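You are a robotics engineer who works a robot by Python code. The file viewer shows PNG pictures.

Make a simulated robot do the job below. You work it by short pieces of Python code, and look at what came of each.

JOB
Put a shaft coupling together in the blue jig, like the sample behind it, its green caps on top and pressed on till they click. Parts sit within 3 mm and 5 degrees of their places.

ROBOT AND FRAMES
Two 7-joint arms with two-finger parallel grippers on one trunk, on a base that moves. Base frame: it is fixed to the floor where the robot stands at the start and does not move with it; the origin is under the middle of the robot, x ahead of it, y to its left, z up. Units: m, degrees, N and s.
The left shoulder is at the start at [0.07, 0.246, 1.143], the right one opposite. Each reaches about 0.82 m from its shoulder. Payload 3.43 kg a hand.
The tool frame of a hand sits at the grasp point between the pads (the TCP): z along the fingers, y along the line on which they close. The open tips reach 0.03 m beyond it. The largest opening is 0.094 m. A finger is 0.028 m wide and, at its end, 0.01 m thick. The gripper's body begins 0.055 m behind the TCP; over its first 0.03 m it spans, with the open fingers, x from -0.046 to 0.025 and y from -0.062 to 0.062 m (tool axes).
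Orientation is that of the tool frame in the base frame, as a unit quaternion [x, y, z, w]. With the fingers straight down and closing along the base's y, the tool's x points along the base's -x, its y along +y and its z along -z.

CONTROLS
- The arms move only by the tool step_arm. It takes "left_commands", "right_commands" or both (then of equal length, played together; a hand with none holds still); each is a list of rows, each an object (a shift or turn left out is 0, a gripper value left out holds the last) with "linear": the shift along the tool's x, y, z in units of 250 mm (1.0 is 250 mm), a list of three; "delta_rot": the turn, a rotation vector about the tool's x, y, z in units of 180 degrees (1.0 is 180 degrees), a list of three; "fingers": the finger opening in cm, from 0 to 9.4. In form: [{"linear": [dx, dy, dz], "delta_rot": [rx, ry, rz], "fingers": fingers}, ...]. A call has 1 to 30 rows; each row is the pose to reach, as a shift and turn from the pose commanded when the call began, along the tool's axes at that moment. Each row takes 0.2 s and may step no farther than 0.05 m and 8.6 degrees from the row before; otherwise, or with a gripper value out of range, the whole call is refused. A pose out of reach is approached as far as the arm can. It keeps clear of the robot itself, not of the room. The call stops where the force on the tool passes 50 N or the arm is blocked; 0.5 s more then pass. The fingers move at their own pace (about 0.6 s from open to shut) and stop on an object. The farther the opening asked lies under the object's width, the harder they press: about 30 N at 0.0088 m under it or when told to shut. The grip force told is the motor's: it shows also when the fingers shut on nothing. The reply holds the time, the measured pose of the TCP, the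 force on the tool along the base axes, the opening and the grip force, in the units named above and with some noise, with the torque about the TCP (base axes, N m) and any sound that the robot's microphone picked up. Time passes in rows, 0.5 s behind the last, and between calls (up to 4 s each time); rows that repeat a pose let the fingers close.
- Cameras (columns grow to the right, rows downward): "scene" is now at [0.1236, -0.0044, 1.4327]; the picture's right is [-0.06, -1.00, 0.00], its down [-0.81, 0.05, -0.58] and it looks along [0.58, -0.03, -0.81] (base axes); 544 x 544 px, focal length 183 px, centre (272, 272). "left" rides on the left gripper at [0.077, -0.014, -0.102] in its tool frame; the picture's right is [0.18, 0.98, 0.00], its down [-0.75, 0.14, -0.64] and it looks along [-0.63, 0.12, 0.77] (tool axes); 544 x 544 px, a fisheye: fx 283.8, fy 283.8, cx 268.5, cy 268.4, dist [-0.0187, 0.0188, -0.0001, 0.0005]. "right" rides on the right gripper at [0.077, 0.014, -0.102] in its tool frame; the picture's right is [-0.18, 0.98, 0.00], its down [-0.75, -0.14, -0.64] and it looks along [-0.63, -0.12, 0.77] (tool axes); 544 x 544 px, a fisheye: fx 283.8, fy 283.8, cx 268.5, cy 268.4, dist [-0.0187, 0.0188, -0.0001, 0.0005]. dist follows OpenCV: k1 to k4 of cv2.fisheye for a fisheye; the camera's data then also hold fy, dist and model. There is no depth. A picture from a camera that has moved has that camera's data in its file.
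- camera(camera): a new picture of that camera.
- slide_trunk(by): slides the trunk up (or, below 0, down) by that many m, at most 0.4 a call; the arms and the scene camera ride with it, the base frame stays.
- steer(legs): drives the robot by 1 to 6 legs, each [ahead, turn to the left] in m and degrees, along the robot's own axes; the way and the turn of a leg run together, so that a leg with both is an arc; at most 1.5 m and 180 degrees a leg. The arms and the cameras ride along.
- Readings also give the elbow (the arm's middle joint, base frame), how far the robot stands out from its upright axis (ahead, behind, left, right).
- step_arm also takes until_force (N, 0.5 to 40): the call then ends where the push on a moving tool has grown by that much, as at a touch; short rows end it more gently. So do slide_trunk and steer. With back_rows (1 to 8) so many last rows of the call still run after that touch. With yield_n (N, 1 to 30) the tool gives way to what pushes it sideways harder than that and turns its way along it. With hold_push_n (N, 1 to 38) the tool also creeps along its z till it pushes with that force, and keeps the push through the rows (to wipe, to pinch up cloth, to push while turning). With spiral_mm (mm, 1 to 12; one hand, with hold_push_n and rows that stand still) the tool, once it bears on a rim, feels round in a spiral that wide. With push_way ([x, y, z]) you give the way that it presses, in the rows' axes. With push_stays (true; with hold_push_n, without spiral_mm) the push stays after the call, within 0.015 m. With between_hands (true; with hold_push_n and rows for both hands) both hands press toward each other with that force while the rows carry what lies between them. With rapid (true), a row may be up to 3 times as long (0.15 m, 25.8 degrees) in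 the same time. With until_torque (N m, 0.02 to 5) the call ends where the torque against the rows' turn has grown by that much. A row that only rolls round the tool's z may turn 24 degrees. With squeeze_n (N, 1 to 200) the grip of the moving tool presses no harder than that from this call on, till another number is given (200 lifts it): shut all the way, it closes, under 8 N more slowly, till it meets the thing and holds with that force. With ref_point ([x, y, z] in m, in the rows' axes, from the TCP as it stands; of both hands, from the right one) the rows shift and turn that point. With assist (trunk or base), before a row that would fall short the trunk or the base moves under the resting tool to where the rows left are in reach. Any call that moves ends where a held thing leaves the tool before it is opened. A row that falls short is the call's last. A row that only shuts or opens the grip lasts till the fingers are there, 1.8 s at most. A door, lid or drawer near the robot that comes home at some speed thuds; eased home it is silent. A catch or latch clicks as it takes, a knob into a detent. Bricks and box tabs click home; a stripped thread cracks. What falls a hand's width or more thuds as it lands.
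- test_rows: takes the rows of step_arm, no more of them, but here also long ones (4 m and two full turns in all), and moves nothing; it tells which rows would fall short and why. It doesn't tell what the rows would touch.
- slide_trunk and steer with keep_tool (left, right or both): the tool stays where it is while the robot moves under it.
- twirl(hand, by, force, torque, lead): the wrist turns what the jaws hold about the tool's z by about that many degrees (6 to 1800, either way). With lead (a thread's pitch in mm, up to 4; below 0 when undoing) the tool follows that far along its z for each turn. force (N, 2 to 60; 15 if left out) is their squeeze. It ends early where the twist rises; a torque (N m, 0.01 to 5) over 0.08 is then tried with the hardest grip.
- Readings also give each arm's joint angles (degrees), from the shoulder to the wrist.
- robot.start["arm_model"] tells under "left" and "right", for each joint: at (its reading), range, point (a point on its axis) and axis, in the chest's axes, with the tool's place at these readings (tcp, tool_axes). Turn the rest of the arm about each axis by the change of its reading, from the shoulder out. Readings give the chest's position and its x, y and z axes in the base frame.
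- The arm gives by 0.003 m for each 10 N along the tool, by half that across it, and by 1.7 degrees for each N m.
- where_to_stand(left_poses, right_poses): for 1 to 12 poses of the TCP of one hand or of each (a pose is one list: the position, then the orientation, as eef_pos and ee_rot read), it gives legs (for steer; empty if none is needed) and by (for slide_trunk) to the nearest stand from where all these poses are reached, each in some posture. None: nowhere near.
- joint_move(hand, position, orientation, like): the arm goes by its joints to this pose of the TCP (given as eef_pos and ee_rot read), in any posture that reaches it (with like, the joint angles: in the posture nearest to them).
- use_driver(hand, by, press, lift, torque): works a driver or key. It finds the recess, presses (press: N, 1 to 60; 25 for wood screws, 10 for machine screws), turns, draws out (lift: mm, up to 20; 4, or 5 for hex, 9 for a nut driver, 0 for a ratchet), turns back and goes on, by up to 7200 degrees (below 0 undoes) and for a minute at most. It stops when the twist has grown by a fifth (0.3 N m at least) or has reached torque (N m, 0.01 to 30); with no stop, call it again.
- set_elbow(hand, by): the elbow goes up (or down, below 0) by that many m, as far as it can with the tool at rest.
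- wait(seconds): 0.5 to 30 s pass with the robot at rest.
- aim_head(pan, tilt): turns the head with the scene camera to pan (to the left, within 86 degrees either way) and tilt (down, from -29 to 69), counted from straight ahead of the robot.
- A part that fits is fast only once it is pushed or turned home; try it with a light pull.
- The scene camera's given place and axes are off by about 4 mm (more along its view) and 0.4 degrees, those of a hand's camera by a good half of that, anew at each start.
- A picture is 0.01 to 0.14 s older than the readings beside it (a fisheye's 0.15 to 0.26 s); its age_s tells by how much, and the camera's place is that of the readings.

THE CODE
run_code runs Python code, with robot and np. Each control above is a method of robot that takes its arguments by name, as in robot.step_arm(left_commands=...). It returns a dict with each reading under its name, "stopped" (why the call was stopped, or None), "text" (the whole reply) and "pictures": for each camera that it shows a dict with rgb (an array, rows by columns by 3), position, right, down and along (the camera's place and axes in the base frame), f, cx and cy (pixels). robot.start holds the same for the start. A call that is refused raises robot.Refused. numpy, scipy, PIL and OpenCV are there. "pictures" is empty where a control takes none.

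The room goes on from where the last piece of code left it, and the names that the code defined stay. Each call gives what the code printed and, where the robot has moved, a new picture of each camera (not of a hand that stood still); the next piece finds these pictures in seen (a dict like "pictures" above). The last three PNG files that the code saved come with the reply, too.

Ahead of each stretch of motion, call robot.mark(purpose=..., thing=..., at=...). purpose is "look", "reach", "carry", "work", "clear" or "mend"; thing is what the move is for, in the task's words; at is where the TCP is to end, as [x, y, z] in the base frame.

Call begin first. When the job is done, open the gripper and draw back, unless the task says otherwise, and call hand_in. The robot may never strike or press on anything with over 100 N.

Request:
begin()

```text
The code runs in /workdir/runs/start0.
time_s: 0.0
left_eef_pos: [0.546, 0.2135, 1.1257]
left_ee_rot: [-0.001, 1.0, 0.0, 0.0]
left_wrist_force: [0.3, -0.4, 0.3]
left_moment: [0.01, 0.0, 0.01]
left_gripper_width: 0.0939
left_gripper_force: 0.0
left_joint angles: [151.5, 13.8, 20.1, 82.7, 4.1, -88.8, 44.2]
left_elbow: [0.231, 0.3044, 1.3803]
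right_eef_pos: [0.2966, -0.2022, 1.161]
right_ee_rot: [0.001, 1.0, 0.0, 0.0]
right_wrist_force: [0.1, 0.3, -0.5]
right_moment: [0.0, 0.02, 0.02]
right_gripper_width: 0.0939
right_gripper_force: 0.1
right_joint angles: [130.2, 65.4, 92.5, 132.0, 79.4, 134.9, -157.4]
right_elbow: [0.1837, -0.4991, 1.2365]
trunk travel left (down, up): [-0.723, 0.117]
robot x, y, heading: [-0.0021, -0.0012, -0.1]
stands out: [0.607, 0.272, 0.373, 0.56]
chest position: [-0.0005, -0.0003, 1.1428]
chest axes: [[1.0, 0.0, -0.0001], [0.0, 1.0, 0.0001], [0.0001, -0.0001, 1.0]]
head pan, tilt: [-3.3, 54.3]
at 0 s; pictures: scene, right, left
```

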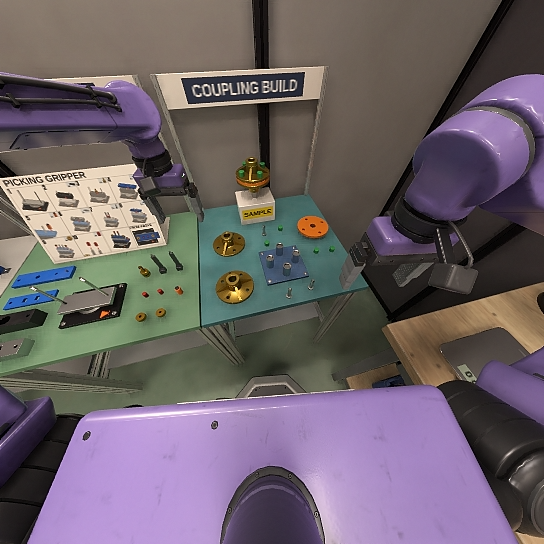

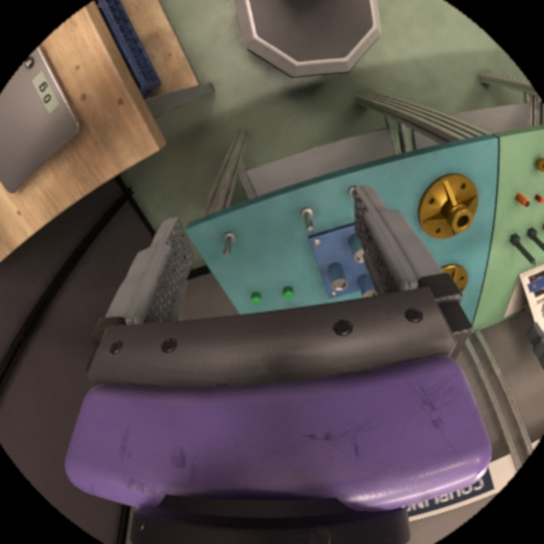

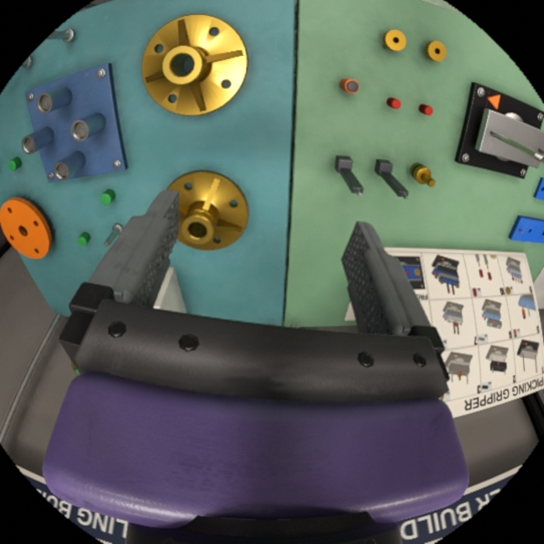

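```python
from PIL import Image
import cv2
print(robot.start.keys())
P=robot.start['pictures']
for k,v in P.items():
    print(k,{a:b for a,b in v.items() if a!='rgb'})
def crop(p,box,s,name):
    im=Image.fromarray(p['rgb']).crop(box)
    im=im.resize((im.width*s,im.height*s),Image.BICUBIC); im.save(name)
crop(P['scene'],(195,140,365,320),6,'a.png')
crop(P['scene'],(225,145,285,230),12,'b.png')
crop(P['left'],(0,0,290,290),4,'c.png')
print(robot.start['arm_model'])
```

```text
dict_keys(['stopped', 'text', 'time_s', 'left_eef_pos', 'left_ee_rot', 'left_wrist_force', 'left_moment', 'left_gripper_width', 'left_gripper_force', 'left_joint angles', 'left_elbow', 'right_eef_pos', 'right_ee_rot', 'right_wrist_force', 'right_moment', 'right_gripper_width', 'right_gripper_force', 'right_joint angles', 'right_elbow', 'trunk travel left (down, up)', 'robot x, y, heading', 'stands out', 'chest position', 'chest axes', 'head pan, tilt', 'pictures', 'arm_model'])
scene {'position': array([ 0.1236, -0.0044,  1.4327]), 'right': array([-0.0581, -0.9983,  0.    ]), 'down': array([-0.8109,  0.0472, -0.5833]), 'along': array([ 0.5823, -0.0338, -0.8123]), 'f': 182.9, 'cx': 272.0, 'cy': 272.0, 'age_s': 0.039}
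right {'position': array([ 0.2202, -0.1879,  1.2614]), 'right': array([ 1.848e-01,  9.828e-01, -3.000e-04]), 'down': array([ 0.7536, -0.1416,  0.6418]), 'along': array([ 0.6308, -0.1188, -0.7669]), 'f': 283.8, 'cx': 268.5, 'cy': 268.4, 'fy': 283.8, 'dist': array([-0.0187,  0.0188, -0.0001,  0.0005]), 'model': 'fisheye', 'age_s': 0.206}
left {'position': array([0.4682, 0.1986, 1.2276]), 'right': array([-1.837e-01,  9.830e-01,  1.000e-04]), 'down': array([0.7538, 0.1409, 0.6418]), 'along': array([ 0.6309,  0.1179, -0.7669]), 'f': 283.8, 'cx': 268.5, 'cy': 268.4, 'fy': 283.8, 'dist': array([-0.0187,  0.0188, -0.0001,  0.0005]), 'model': 'fisheye', 'age_s': 0.201}
{'left': {'at': [151.51, 13.8, 20.06, 82.74, 4.14, -88.83, 44.25], 'range': [[-66.0, 170.0], [-23.0, 147.0], [-147.0, 147.0], [2.0, 144.0], [-164.0, 164.0], [-164.0, 164.0], [-172.0, 172.0]], 'point': [[0.0699, 0.1771, 0.0001], [0.0699, 0.2463, 0.0001], [0.1101, 0.2671, 0.0742], [0.2296, 0.3055, 0.2361], [0.338, 0.2816, 0.2342], [0.5464, 0.2133, 0.1739], [0.5465, 0.2133, 0.1189]], 'axis': [[0.0, -1.0, 0.0001], [-0.879, 0.0, 0.4769], [-0.4631, -0.2385, -0.8536], [0.1947, 0.9122, -0.3605], [-0.9162, 0.3003, 0.2652], [-0.6045, -0.6202, 0.4999], [-0.0004, 0.0, 1.0]], 'slides': [False, False, False, False, False, False, False], 'tcp': [0.5465, 0.2133, -0.0161], 'tool_axes': [[-1.0, 0.0001, -0.0004], [0.0001, 1.0, 0.0], [0.0004, 0.0, -1.0]]}, 'right': {'at': [130.15, 65.38, 92.48, 132.05, 79.43, 134.93, -157.36], 'range': [[-66.0, 170.0], [-23.0, 147.0], [-147.0, 147.0], [2.0, 144.0], [-164.0, 164.0], [-164.0, 164.0], [-172.0, 172.0]], 'point': [[0.0699, -0.177, 0.0001], [0.0699, -0.2462, 0.0001], [0.0975, -0.3252, 0.0234], [0.1818, -0.4971, 0.0963], [0.2322, -0.4106, 0.1444], [0.2962, -0.2018, 0.208], [0.2962, -0.2018,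 0.153]], 'axis': [[0.0, -1.0, 0.0001], [0.6449, 0.0, -0.7642], [0.3184, -0.9091, 0.2688], [-0.6744, -0.018, 0.7381], [0.2814, 0.918, 0.2795], [-0.3332, 0.7993, -0.5002], [0.0002, 0.0001, -1.0]], 'slides': [False, False, False, False, False, False, False], 'tcp': [0.2962, -0.2018, 0.018], 'tool_axes': [[-1.0, 0.0001, -0.0002], [0.0001, 1.0, 0.0001], [0.0002, 0.0001, -1.0]]}}
at 0 s; pictures: a.png, b.png, c.png
```

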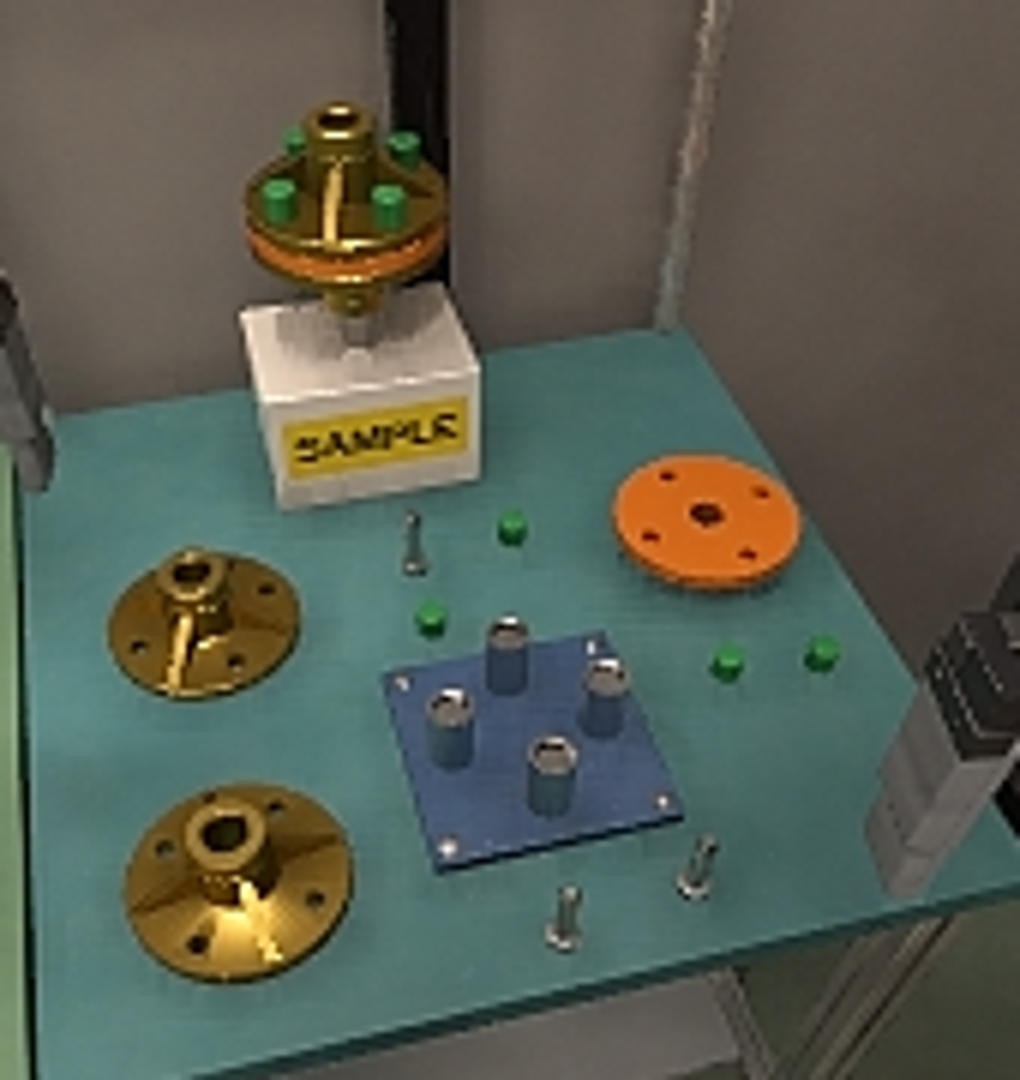

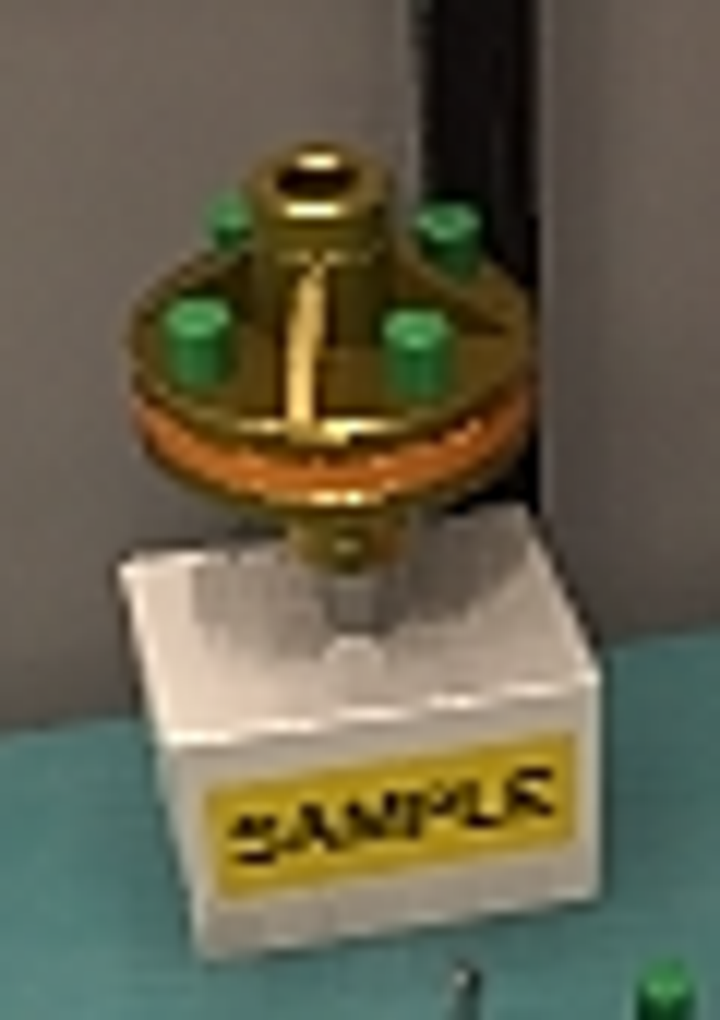

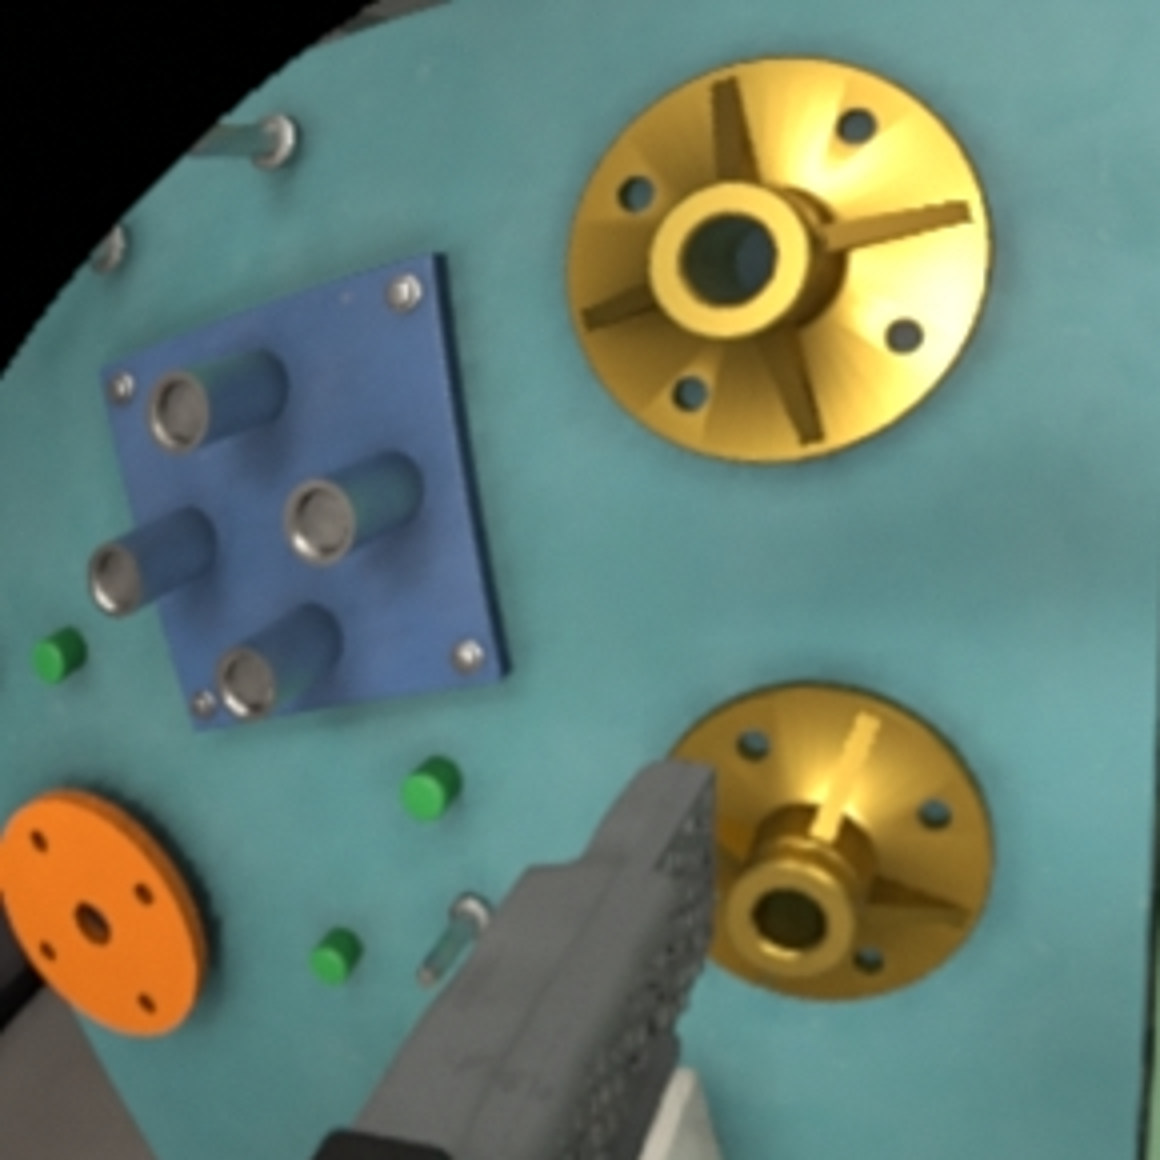

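```python
from scipy.spatial.transform import Rotation as Rot
from scipy.optimize import least_squares
np.set_printoptions(precision=4,suppress=True,linewidth=160)
def ray(p,uv):
    u,v=uv
    if p.get('model')=='fisheye':
        x=(u-p['cx'])/p['f']; y=(v-p['cy'])/p['fy']; td=np.hypot(x,y); k=p['dist']; t=td
        for _ in range(20):
            t=t-(t*(1+k[0]*t**2+k[1]*t**4+k[2]*t**6+k[3]*t**8)-td)/(1+3*k[0]*t**2+5*k[1]*t**4+7*k[2]*t**6+9*k[3]*t**8)
        d=np.array([np.sin(t)*x/max(td,1e-9),np.sin(t)*y/max(td,1e-9),np.cos(t)])
    else:
        d=np.array([(u-p['cx'])/p['f'],(v-p['cy'])/p['f'],1.]); d/=np.linalg.norm(d)
    w=d[0]*p['right']+d[1]*p['down']+d[2]*p['along']
    return w/np.linalg.norm(w)
def proj(p,X):
    X=np.asarray(X,float); D=X-p['position']
    x=D@p['right']; y=D@p['down']; z=D@p['along']
    if p.get('model')=='fisheye':
        r=np.hypot(x,y); t=np.arctan2(r,z); k=p['dist']
        td=t*(1+k[0]*t**2+k[1]*t**4+k[2]*t**6+k[3]*t**8)
        return np.stack([p['cx']+p['f']*td*x/np.maximum(r,1e-12),p['cy']+p['fy']*td*y/np.maximum(r,1e-12)],-1)
    return np.stack([p['cx']+p['f']*x/z,p['cy']+p['f']*y/z],-1)
def onz(p,uv,z):
    d=ray(p,uv); return p['position']+d*(z-p['position'][2])/d[2]
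def tri(obs):
    A=np.zeros((3,3)); b=np.zeros(3)
    for p,uv in obs:
        d=ray(p,uv); M=np.eye(3)-np.outer(d,d); A+=M; b+=M@p['position']
    X=np.linalg.solve(A,b)
    return X,[np.round(proj(p,X)-uv,2) for p,uv in obs]
def snap(cam,n=6):
    ps=[robot.camera(camera=cam)['pictures'][cam] for _ in range(n)]
    p=dict(ps[-1]); p['f32']=np.mean([q['rgb'].astype(np.float32) for q in ps],0); p['rgb']=p['f32'].round().astype(np.uint8)
    for k in ['position','right','down','along']: p[k]=np.mean([q[k] for q in ps],0)
    p['spread']=np.std([q['position'] for q in ps],0)
    return p
S0=snap('scene');L0=snap('left');R0=snap('right')
print(S0['spread'],L0['spread'],R0['spread'])
r=robot.camera(camera='scene'); print(r['text'])
crop(R0,(180,130,500,330),4,'a.png')
crop(L0,(130,0,260,260),5,'b.png')
crop(S0,(225,145,285,230),12,'c.png')
```

```text
[0. 0. 0.] [0. 0. 0.] [0. 0. 0.]
taken
at 0 s; pictures: a.png, b.png, c.png
```

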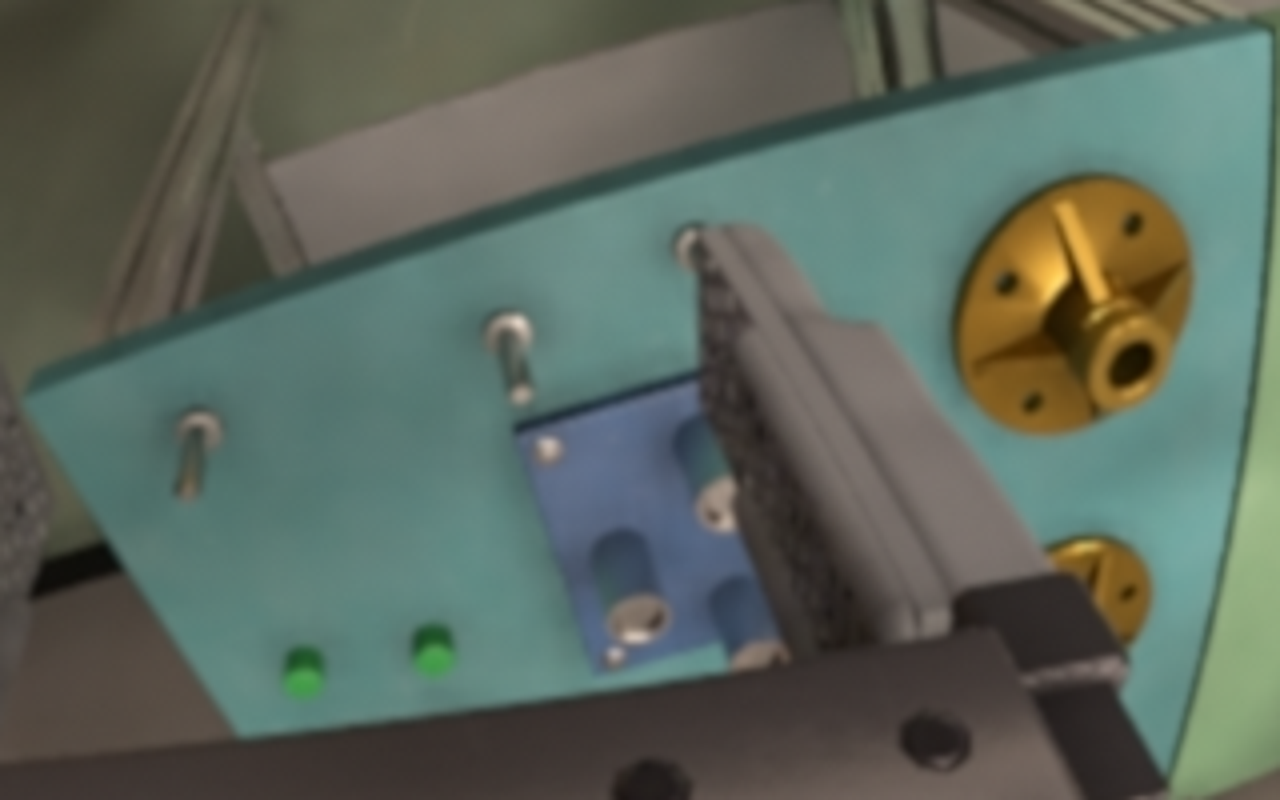

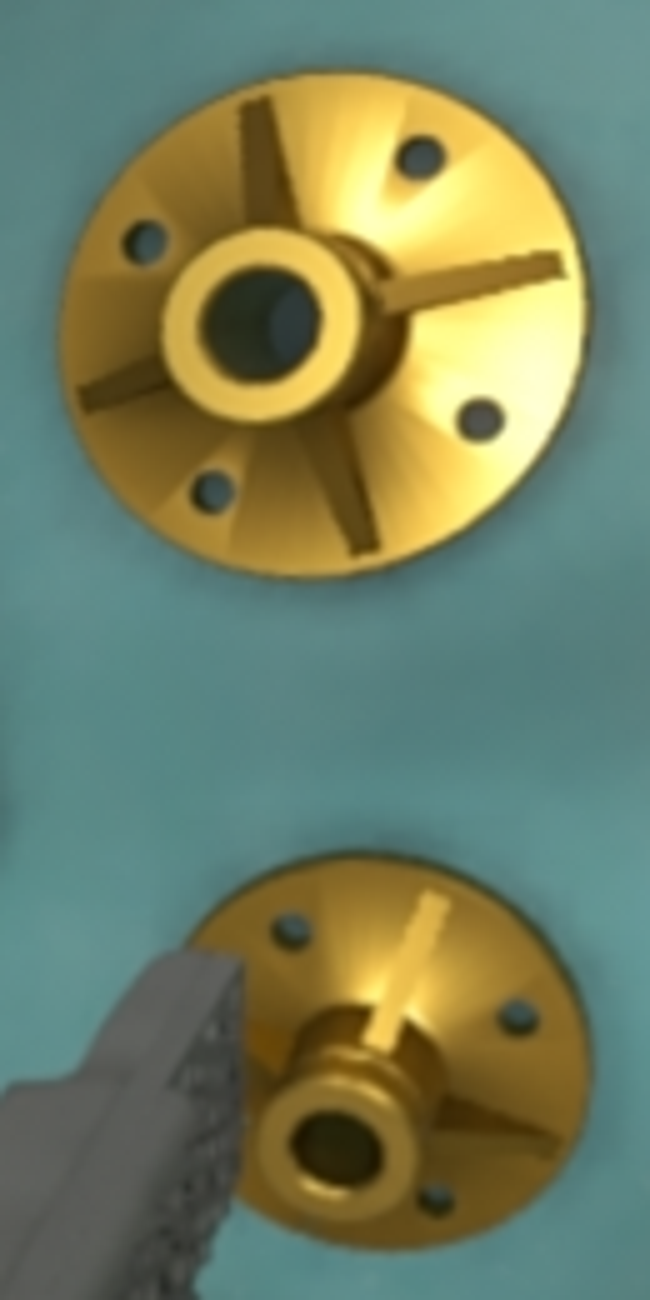

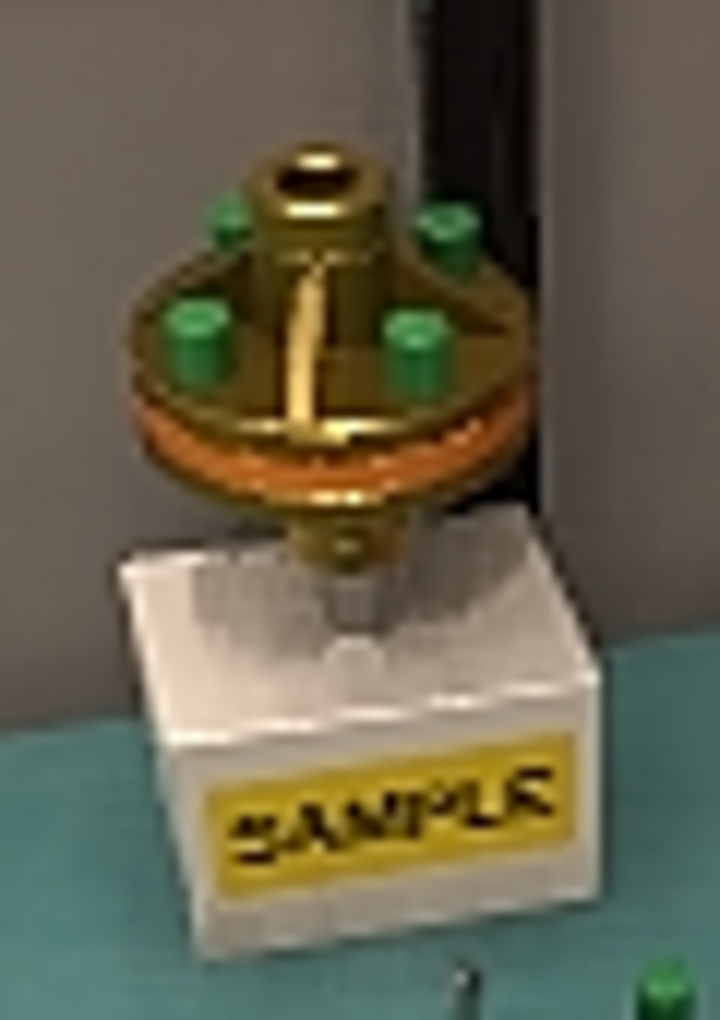

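```python
s=lambda x,y:np.array([195+x/6,140+y/6]); l=lambda x,y:np.array([x/4,y/4])-0.5; rr=lambda x,y:np.array([180+x/4,130+y/4])-0.5
F={'hubN':[(S0,s(226,833)),(L0,l(729,260)),(R0,rr(1130,362))],
'hN1':[(S0,s(165,848)),(L0,l(904,335))],'hN2':[(S0,s(276,806)),(L0,l(690,393)),(R0,rr(1033,402))],'hN3':[(S0,s(315,899)),(L0,l(636,193)),(R0,rr(1007,283))],'hN4':[(S0,s(199,943)),(L0,l(856,125)),(R0,rr(1133,223))],
'hubF':[(S0,s(190,572)),(L0,l(790,916))],'hF1':[(S0,s(235,662)),(L0,l(753,743))],'hF2':[(S0,s(139,646)),(L0,l(934,813)),(R0,rr(1128,593))],
'pNear':[(S0,s(552,752)),(L0,l(180,410))],'pLeft':[(S0,s(450,706)),(L0,l(320,520))],'pRight':[(S0,s(607,676)),(L0,l(115,577)),(R0,rr(638,620))],'pFar':[(S0,s(508,632)),(L0,l(246,682))],
'sc1':[(S0,s(448,847)),(L0,l(404,291))],'sc2':[(S0,s(662,801)),(L0,l(121,386)),(R0,rr(547,449))],'sc3':[(S0,s(402,683)),(L0,l(467,654))],'sc4':[(S0,s(592,645)),(L0,l(204,703)),(R0,rr(614,657))],
'dC':[(S0,s(707,514)),(L0,l(92,923))],'d1':[(S0,s(748,553)),(L0,l(38,840))],'d2':[(S0,s(651,537)),(L0,l(144,893))],'d3':[(S0,s(667,475)),(L0,l(147,1002))],'d4':[(S0,s(761,492)),(L0,l(47,950))],
'cap1':[(S0,s(728,655)),(L0,l(52,660)),(R0,rr(434,657))],'cap2':[(S0,s(431,611)),(L0,l(424,797))],'cap3':[(S0,s(512,520)),(L0,l(330,962))],'cap4':[(S0,s(822,646)),(R0,rr(303,680))],
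'b1h':[(S0,s(414,567)),(L0,l(470,912))],'b1t':[(S0,s(412,515)),(L0,l(427,975))],'b2h':[(S0,s(563,933)),(L0,l(277,141))],'b3h':[(S0,s(694,883)),(R0,rr(509,334))],'b3t':[(S0,s(710,843)),(R0,rr(521,394))]}
X={}
for k,o in F.items():
    X[k],e=tri(o); print(k,X[k],e)
```

```text
hubN [0.4734 0.1056 0.9053] [array([1.46, 1.67]), array([0.53, 2.33]), array([2.68, 1.99])]
hN1 [0.4898 0.1524 0.8791] [array([ 0.06, -0.04]), array([ 0.19, -0.1 ])]
hN2 [0.5189 0.0847 0.8637] [array([1.31, 1.79]), array([-0.  ,  2.54]), array([2.61, 1.85])]
hN3 [0.4525 0.0597 0.8631] [array([1.2, 1.4]), array([-0.1 ,  2.16]), array([2.59, 1.39])]
hN4 [0.4276 0.1258 0.8626] [array([1.35, 1.36]), array([0.11, 2.17]), array([2.62, 1.34])]
hubF [0.6651 0.1431 0.934 ] [array([-0.35,  0.56]), array([-1.4 ,  1.48])]
hF1 [0.6283 0.119  0.8876] [array([-0.24,  0.31]), array([-0.88,  0.77])]
hF2 [0.662  0.184  0.8624] [array([1.74, 1.77]), array([0.91, 3.08]), array([2.22, 1.21])]
pNear [ 0.5115 -0.0777  0.9217] [array([-0.6 ,  1.01]), array([-2.22,  2.43])]
pLeft [ 0.5491 -0.0201  0.9237] [array([-0.49,  0.81]), array([-1.89,  2.06])]
pRight [ 0.5712 -0.1249  0.9121] [array([0.91, 2.05]), array([-0.57,  2.83]), array([2.39, 1.93])]
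pFar [ 0.606  -0.0597  0.9241] [array([-0.53,  1.15]), array([-2.09,  2.82])]
sc1 [ 0.4807 -0.0157  0.8765] [array([-0.29,  0.36]), array([-0.99,  0.84])]
sc2 [ 0.5067 -0.155   0.8667] [array([0.71, 1.81]), array([-0.66,  1.97]), array([2.12, 2.05])]
sc3 [0.6089 0.0088 0.8798] [array([-0.34,  0.57]), array([-1.27,  1.39])]
sc4 [ 0.6409 -0.1297  0.8662] [array([1.04, 1.82]), array([-0.01,  2.11]), array([2.19, 1.89])]
dC [ 0.7452 -0.2196  0.8916] [array([-0.42,  1.42]), array([-1.46,  2.93])]
d1 [ 0.7012 -0.2404  0.8922] [array([-0.5 ,  1.48]), array([-1.65,  3.04])]
d2 [ 0.7236 -0.1746  0.8917] [array([-0.41,  1.3 ]), array([-1.49,  2.78])]
d3 [ 0.788  -0.1969  0.8934] [array([-0.39,  1.53]), array([-1.44,  3.16])]
d4 [ 0.7668 -0.2645  0.8914] [array([-0.43,  1.53]), array([-1.42,  3.03])]
cap1 [ 0.6211 -0.2199  0.8691] [array([0.8 , 2.28]), array([-0.55,  2.43]), array([2.14, 2.41])]
cap2 [ 0.666  -0.0126  0.8862] [array([-0.44,  0.94]), array([-1.71,  2.29])]
cap3 [ 0.7525 -0.0761  0.8868] [array([-0.45,  1.42]), array([-1.78,  3.22])]
cap4 [ 0.6682 -0.3032  0.8276] [array([-0.43,  1.38]), array([-0.39,  2.77])]
b1h [ 0.7212 -0.0028  0.8771] [array([-0.31,  0.77]), array([-1.21,  1.83])]
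b1t [ 0.7232 -0.0027  0.9211] [array([-0.41,  1.27]), array([-1.81,  3.1 ])]
b2h [ 0.4234 -0.0789  0.8656] [array([-0.51,  0.63]), array([-1.62,  1.38])]
b3h [ 0.4584 -0.1671  0.8501] [array([0.14, 1.31]), array([0.59, 2.83])]
b3t [ 0.4584 -0.168   0.8963] [array([0.04, 1.19]), array([0.38, 2.68])]
at 0 s; pictures: none, as the robot has not moved
```

```python
for p in (S0,L0,R0): print(p['position'],p['right'],p['down'],p['along'])
print({k:v for k,v in r.items() if k!='pictures'})
crop(S0,(285,200,345,260),16,'a.png')
crop(L0,(0,170,100,290),10,'b.png')
crop(S0,(272,100,544,420),4,'c.png')
for uv in [s(680,325),s(1020,820),(367,287),(201,326),(198,210),s(281,506),s(480,477)]: print(uv,onz(S0,uv,0.855))
```

```text
[ 0.1236 -0.0044  1.4327] [-0.0581 -0.9983  0.    ] [-0.8109  0.0472 -0.5833] [ 0.5823 -0.0338 -0.8123]
[0.4682 0.1986 1.2276] [-0.1837  0.983   0.0001] [0.7538 0.1409 0.6418] [ 0.6309  0.1179 -0.7669]
[ 0.2202 -0.1879  1.2614] [ 0.1848  0.9828 -0.0003] [ 0.7536 -0.1416  0.6418] [ 0.6308 -0.1188 -0.7669]
{'stopped': None, 'text': 'taken', 'taken': ''}
[308.3333 194.1667] [ 1.0616 -0.2627  0.855 ]
[365.     276.6667] [ 0.4952 -0.3817  0.855 ]
(367, 287) [ 0.4498 -0.3728  0.855 ]
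(201, 326) [0.338  0.2113 0.855 ]
(198, 210) [0.9515 0.3285 0.855 ]
[241.8333 224.3333] [0.8264 0.0993 0.855 ]
[275.  219.5] [ 0.8529 -0.0615  0.855 ]
at 0 s; pictures: a.png, b.png, c.png
```

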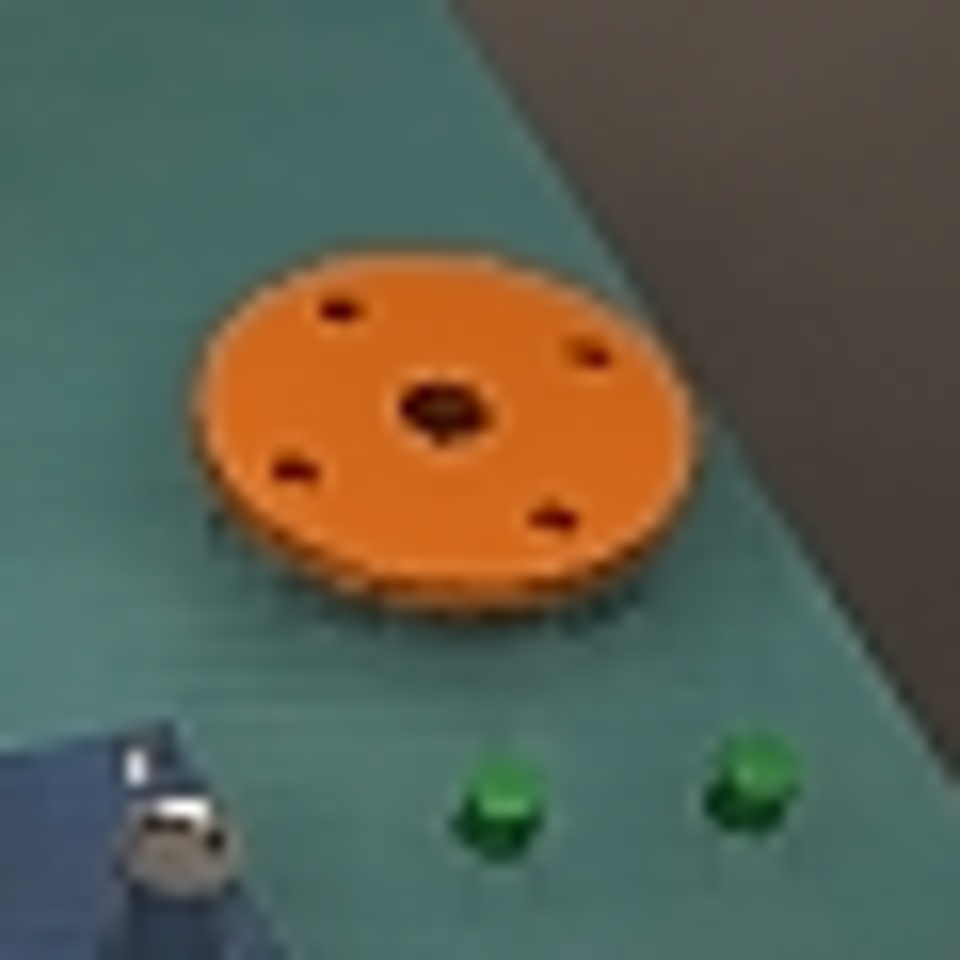

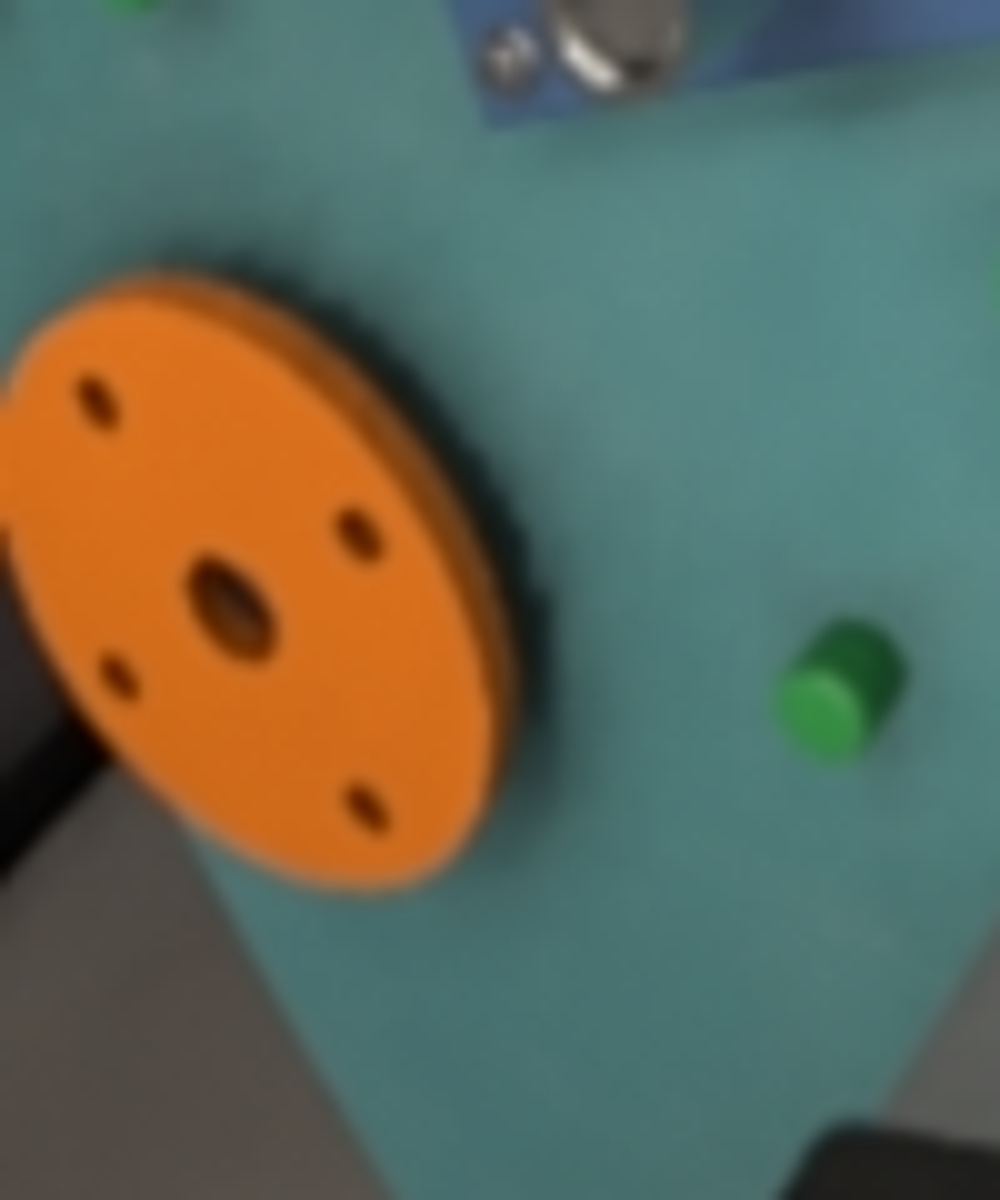

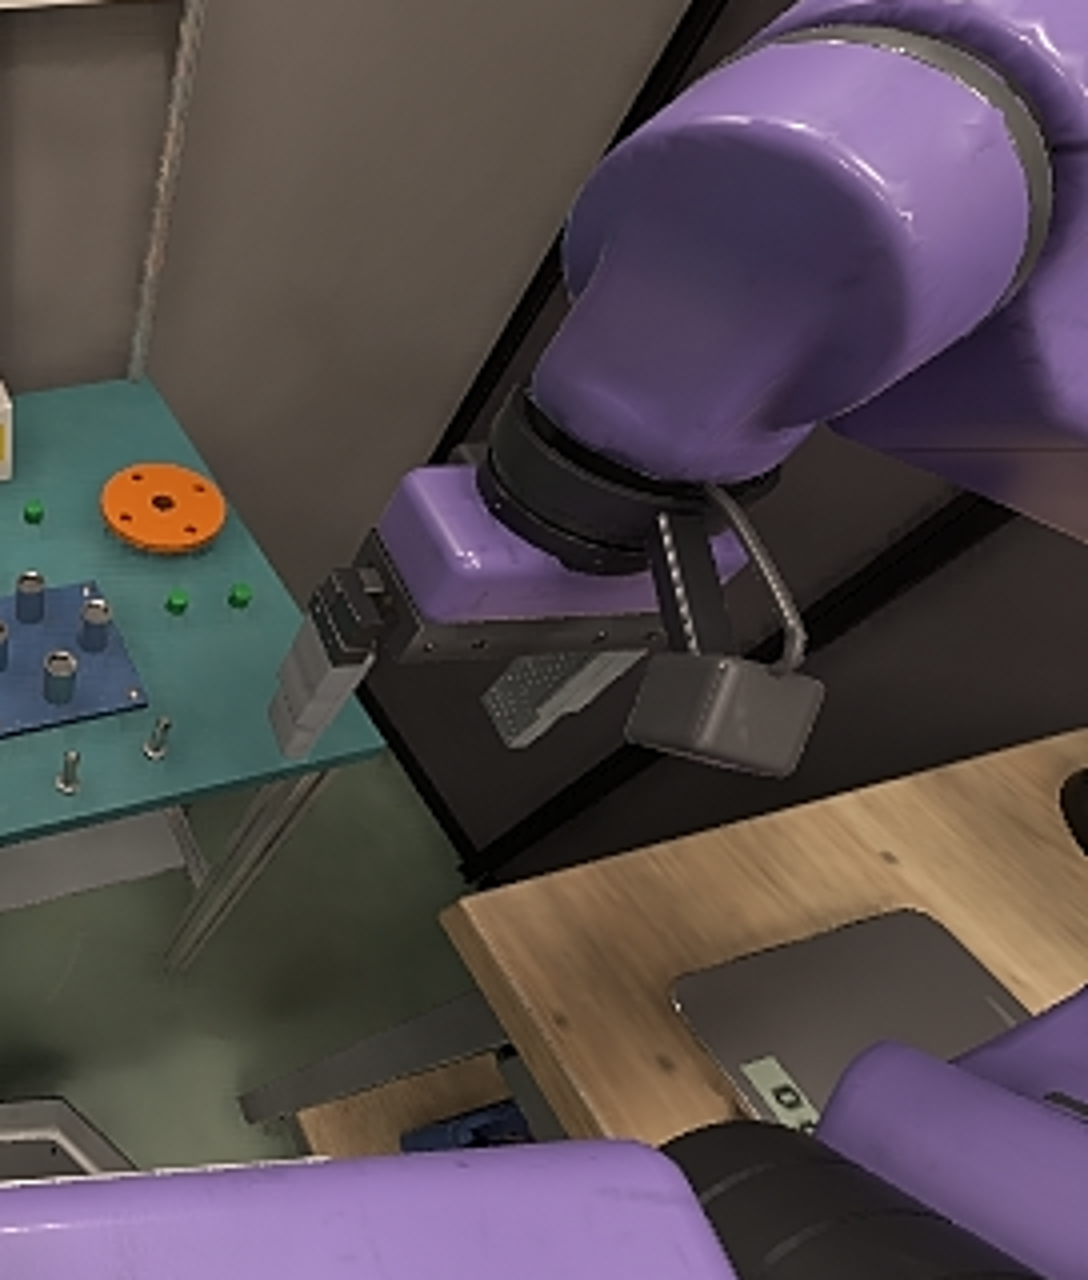

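```python
def CM(p):
    M=np.stack([p['right'],p['down'],p['along']],1); U,_,Vt=np.linalg.svd(M); return U@Vt
COR={'scene':np.zeros(6),'left':np.zeros(6),'right':np.zeros(6)}
S0['cam']='scene';L0['cam']='left';R0['cam']='right'
def fix(p,c=None):
    if c is None: c=COR[p['cam']]
    M=CM(p); q=dict(p); q['position']=p['position']+M@c[:3]; M2=M@Rot.from_rotvec(c[3:]).as_matrix()
    q['right'],q['down'],q['along']=M2.T; return q
def BA(F,X,sig=0.4):
    ks=list(F); cams=['scene','left','right']
    pri=np.r_[[.004,.004,.006]+[.007]*3,[.0025]*3+[.004]*3,[.0025]*3+[.004]*3]
    def res(v):
        out=[v[:18]/pri]; cache={}
        for i,k in enumerate(ks):
            for p,uv in F[k]:
                if id(p) not in cache:
                    j=cams.index(p['cam']); cache[id(p)]=fix(p,v[6*j:6*j+6])
                out.append((proj(cache[id(p)],v[18+3*i:21+3*i])-uv)/sig)
        return np.concatenate(out)
    v0=np.r_[np.concatenate([COR[c] for c in cams]),np.concatenate([X[k] for k in ks])]
    o=least_squares(res,v0,loss='soft_l1',x_scale=0.001)
    for j,c in enumerate(cams): COR[c]=o.x[6*j:6*j+6]; print(c,COR[c][:3]*1000,np.degrees(COR[c][3:]))
    for i,k in enumerate(ks):
        X[k]=o.x[18+3*i:21+3*i]; print(k,X[k],[np.round(proj(fix(p),X[k])-uv,1).tolist() for p,uv in F[k]])
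BA(F,X)
AM=robot.start['arm_model']
def fk(h,q):
    m=AM[h]; Rm=np.eye(3); t=np.zeros(3); pts=[]
    for i in range(7):
        a=np.array(m['axis'][i]); a=a/np.linalg.norm(a); p=np.array(m['point'][i]); pts.append(Rm@p+t)
        Ri=Rot.from_rotvec(a*np.radians(q[i]-m['at'][i])).as_matrix()
        t=Rm@(p-Ri@p)+t; Rm=Rm@Ri
    return Rm@np.array(m['tcp'])+t, Rm@np.array(m['tool_axes']).T, np.array(pts)
for e in (2,30,60,90,120,144):
    q=list(AM['right']['at']); q[3]=e; _,_,pt=fk('right',q); print(e,np.linalg.norm(pt[5]-pt[1]))
print(onz(fix(S0),(270,375),0.25),onz(fix(S0),(270,375),0.15),onz(fix(S0),(240,364),0.0),onz(fix(S0),(316,342),0.0),onz(fix(S0),(390,320),0.0))
print(tri([(fix(S0),(288,375)),(fix(R0),(294,75))]),tri([(fix(S0),(387.5,325)),(fix(R0),(160,149))]))
```

```text
scene [1.5957 3.3577 8.117 ] [-0.5251  0.3371  0.2809]
left [-0.1762  0.8104  0.7252] [-0.0264  0.0357 -0.0384]
right [ 0.4087  0.2408 -1.8794] [-0.0438  0.1068 -0.0508]
hubN [0.4719 0.1039 0.902 ] [[0.1, 0.2], [0.1, -0.1], [-0.1, 0.4]]
hN1 [0.4925 0.1496 0.8592] [[-0.0, 0.0], [-0.0, 0.0]]
hN2 [0.5174 0.0832 0.8598] [[-0.0, 0.3], [-0.0, 0.0], [0.0, 0.1]]
hN3 [0.4509 0.0583 0.86  ] [[-0.0, -0.1], [-0.0, 0.1], [0.0, -0.1]]
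hN4 [0.4259 0.1245 0.8595] [[-0.1, 0.1], [-0.1, 0.1], [0.1, -0.1]]
hubF [0.6831 0.1397 0.905 ] [[0.0, -0.1], [0.0, -0.0]]
hF1 [0.6408 0.1143 0.861 ] [[0.1, -0.2], [0.1, -0.0]]
hF2 [0.6602 0.1822 0.8596] [[0.0, 0.0], [-0.1, 0.1], [0.1, -0.2]]
pNear [ 0.5119 -0.0851  0.9086] [[-0.1, 0.3], [-0.1, 0.1]]
pLeft [ 0.5519 -0.0277  0.9085] [[-0.0, 0.0], [-0.0, 0.0]]
pRight [ 0.5699 -0.1265  0.9084] [[0.0, 0.0], [-0.1, 0.2], [0.1, -0.2]]
pFar [ 0.6102 -0.0681  0.9083] [[-0.1, 0.2], [-0.0, 0.1]]
sc1 [ 0.4815 -0.0227  0.862 ] [[0.2, -0.3], [0.1, -0.1]]
sc2 [ 0.5055 -0.1566  0.8628] [[-0.1, -0.1], [0.1, -0.1], [-0.1, 0.1]]
sc3 [0.6158 0.0007 0.8601] [[0.1, -0.3], [0.1, -0.1]]
sc4 [ 0.6401 -0.1317  0.8625] [[0.1, -0.3], [0.1, -0.2], [-0.0, 0.1]]
dC [ 0.7521 -0.2312  0.8758] [[0.0, -0.1], [0.0, -0.0]]
d1 [ 0.7062 -0.2516  0.8771] [[-0.0, 0.1], [-0.0, 0.0]]
d2 [ 0.7307 -0.1857  0.8754] [[0.0, -0.1], [0.0, -0.0]]
d3 [ 0.7968 -0.2087  0.8762] [[-0.0, 0.1], [-0.0, 0.0]]
d4 [ 0.7737 -0.2767  0.8757] [[-0.0, 0.0], [-0.0, 0.0]]
cap1 [ 0.6201 -0.2221  0.8643] [[0.1, 0.3], [0.0, -0.0], [0.0, 0.1]]
cap2 [ 0.675  -0.0213  0.8656] [[-0.0, 0.0], [-0.0, 0.0]]
cap3 [ 0.7635 -0.0864  0.8662] [[-0.1, 0.3], [-0.1, 0.1]]
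cap4 [ 0.6307 -0.2915  0.8579] [[-0.0, 0.2], [-0.0, 0.1]]
b1h [ 0.7342 -0.012   0.8552] [[0.1, -0.5], [0.1, -0.1]]
b1t [ 0.7352 -0.0114  0.9003] [[-0.0, 0.1], [-0.0, 0.0]]
b2h [ 0.4219 -0.0853  0.8534] [[-0.1, 0.1], [-0.0, 0.0]]
b3h [ 0.4476 -0.1665  0.86  ] [[-0.0, -0.1], [-0.0, -0.1]]
b3t [ 0.4471 -0.1673  0.9066] [[-0.0, -0.4], [-0.0, -0.1]]
2 0.6250003027020395
30 0.6182537847381672
60 0.5705458891054451
90 0.48425417162638545
120 0.36546557658426015
144 0.2528825561867511
[ 0.2445 -0.0049  0.25  ] [ 0.2546 -0.0048  0.15  ] [0.3512 0.2018 0.    ] [ 0.4638 -0.362   0.    ] [ 0.5938 -0.9913  0.    ]
(array([ 0.243 , -0.1058,  0.234 ]), [array([-0.33, -0.7 ]), array([-0.61, -0.91])]) (array([ 0.2796, -0.3403,  0.9201]), [array([-0.7 , -0.66]), array([-1.24, -1.13])])
at 0 s; pictures: none, as the robot has not moved
```

```python
from scipy.spatial.transform import Slerp
from scipy.interpolate import CubicSpline, PchipInterpolator
def Rdown(yaw=0): return Rot.from_euler('z',yaw,degrees=True).as_matrix()@np.diag([-1.,1,-1])
CMD={'left':[np.array([0.546,0.213,1.1265]),Rdown(),9.4],'right':[np.array([0.2960,-0.2021,1.1608]),Rdown(),9.4]}
LAST={}
def path(h,wps,n=None,v=0.035,w=6.5,ease=True):
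    # wps: list of (pos,R,fingers); None keeps
    p0,R0_,f0=CMD[h]; Ps=[p0];Rs=[R0_];Fs=[f0]
    for p,R,f in wps:
        Ps.append(Ps[-1] if p is None else np.array(p,float)); Rs.append(Rs[-1] if R is None else R); Fs.append(Fs[-1] if f is None else f)
    d=[max(np.linalg.norm(Ps[i+1]-Ps[i])/v,np.degrees(Rot.from_matrix(Rs[i].T@Rs[i+1]).magnitude())/w,1e-3) for i in range(len(wps))]
    T=np.r_[0,np.cumsum(d)]
    if n is None: n=max(2,int(np.ceil(T[-1]*(1.25 if ease else 1)+(1 if ease else 0))))
    u=np.arange(1,n+1)/n
    if ease:
        a=0.2; u=np.where(u<a,u*u/(2*a),np.where(u>1-a,1-a-(1-u)**2/(2*a),u-a/2))/(1-a)
    t=np.clip(u*T[-1],0,T[-1])
    return list(zip(PchipInterpolator(T,np.array(Ps))(t),Slerp(T,Rot.from_matrix(np.array(Rs)))(t).as_matrix(),np.interp(t,T,Fs)))
def rows(h,pts):
    p0,R0_,f0=CMD[h]; out=[]; ch=any(abs(f-f0)>1e-6 for _,_,f in pts)
    for p,R,f in pts:
        r_={'linear':(R0_.T@(p-p0)/0.25).tolist(),'delta_rot':(Rot.from_matrix(R0_.T@R).as_rotvec()/np.pi).tolist()}
        if ch: r_['fingers']=float(np.clip(f,0,9.4))
        out.append(r_)
    return out
def show(r,hs):
    print('t',r.get('time_s'),'stopped:',r['stopped'],{k:v for k,v in r.items() if 'sound' in k or 'heard' in k})
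    for h in hs:
        Rm=Rot.from_quat(r[h+'_ee_rot']).as_matrix()
        print(h,'pos',r[h+'_eef_pos'],'err mm',np.round((np.array(r[h+'_eef_pos'])-CMD[h][0])*1000,1),'rot err',np.round(np.degrees(Rot.from_matrix(Rm@CMD[h][1].T).as_rotvec()),2),'F',r[h+'_wrist_force'],'M',r[h+'_moment'],'w',r[h+'_gripper_width'],r[h+'_gripper_force'],'q',r[h+'_joint angles'],'elb',r[h+'_elbow'])
def play(pts,**kw):
    r=robot.step_arm(**{h+'_commands':rows(h,p) for h,p in pts.items()},**kw)
    for h,p in pts.items():
        if r['stopped']: CMD[h]=[np.array(r[h+'_eef_pos']),Rot.from_quat(r[h+'_ee_rot']).as_matrix(),p[-1][2]]
        else: CMD[h]=list(p[-1])
    LAST.clear(); LAST.update(r); show(r,pts); return r
def go(h,wps,n=None,v=0.035,w=6.5,ease=True,**kw): return play({h:path(h,wps,n,v,w,ease)},**kw)
def shot(cam,n=4):
    p=snap(cam,n); p['cam']=cam; return p
b4=onz(fix(R0),rr(199,430),0.856); print(b4)
robot.mark(purpose='reach',thing='bolt',at=[float(b4[0]),float(b4[1]),0.912])
r=go('right',[([b4[0],b4[1],0.975],None,4.0)])
print(r['text']); R1=shot('right'); print(R1['position'],R1['spread'],r['pictures'].keys())
```

```text
[ 0.4726 -0.3033  0.856 ]
t 2.8 stopped: None {}
right pos [0.4741, -0.3023, 0.9763] err mm [1.5 1.  1.3] rot err [0.   0.11 0.  ] F [0.7, -0.4, -0.1] M [0.0, 0.01, 0.02] w 0.0409 0.0 q [109.3, 67.1, 71.6, 110.0, 63.6, 105.3, -171.8] elb [0.2045, -0.5011, 1.1823]
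time_s: 2.8
left_eef_pos: [0.5462, 0.2134, 1.1256]
left_ee_rot: [-0.001, 1.0, 0.0, 0.0]
left_wrist_force: [-0.1, 0.8, -0.6]
left_moment: [-0.02, 0.0, 0.01]
left_gripper_width: 0.0939
left_gripper_force: 0.0
left_joint angles: [151.5, 13.8, 20.1, 82.7, 4.1, -88.8, 44.2]
left_elbow: [0.231, 0.3044, 1.3803]
right_eef_pos: [0.4741, -0.3023, 0.9763]
right_ee_rot: [0.0, 1.0, 0.0, -0.001]
right_wrist_force: [0.7, -0.4, -0.1]
right_moment: [0.0, 0.01, 0.02]
right_gripper_width: 0.0409
right_gripper_force: 0.0
right_joint angles: [109.3, 67.1, 71.6, 110.0, 63.6, 105.3, -171.8]
right_elbow: [0.2045, -0.5011, 1.1823]
right joints allow a turn about the tool's z of: [350.0, 0.0]
trunk travel left (down, up): [-0.723, 0.117]
robot x, y, heading: [-0.0021, -0.0012, -0.1]
stands out: [0.607, 0.272, 0.373, 0.574]
chest position: [-0.0004, -0.0003, 1.1428]
chest axes: [[1.0, 0.0, -0.0002], [0.0, 1.0, 0.0001], [0.0002, -0.0001, 1.0]]
head pan, tilt: [-3.3, 54.3]
[ 0.3974 -0.2899  1.0769] [0. 0. 0.] dict_keys([])
at 3 s; pictures: scene, right
```

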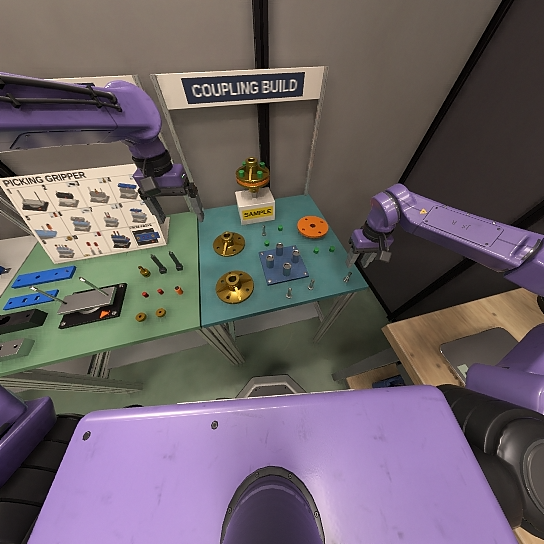

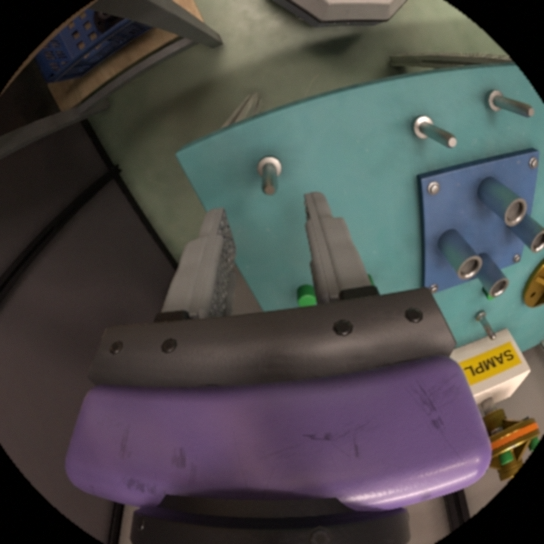

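```python
from scipy.ndimage import map_coordinates
S1=shot('scene')
LOG=[]
def logoff(p,r,h):
    Rm=Rot.from_quat(r[h+'_ee_rot']).as_matrix(); o=Rm.T@(p['position']-np.array(r[h+'_eef_pos'])); LOG.append((h,o)); return o
print(logoff(R1,r,'right'),logoff(R0,robot.start,'right'),logoff(L0,robot.start,'left'),shot('left',1)['position'],S1['position'])
crop(R1,(400,80,544,310),6,'a.png')
crop(R1,(190,140,350,260),7,'b.png')
crop(R1,(440,290,544,490),6,'c.png')
```

```text
[ 0.0769  0.0124 -0.1004] [ 0.0764  0.0141 -0.1004] [ 0.0778 -0.0147 -0.1019] [0.4684 0.1985 1.2275] [ 0.1237 -0.0044  1.4327]
at 3 s; pictures: a.png, b.png, c.png
```

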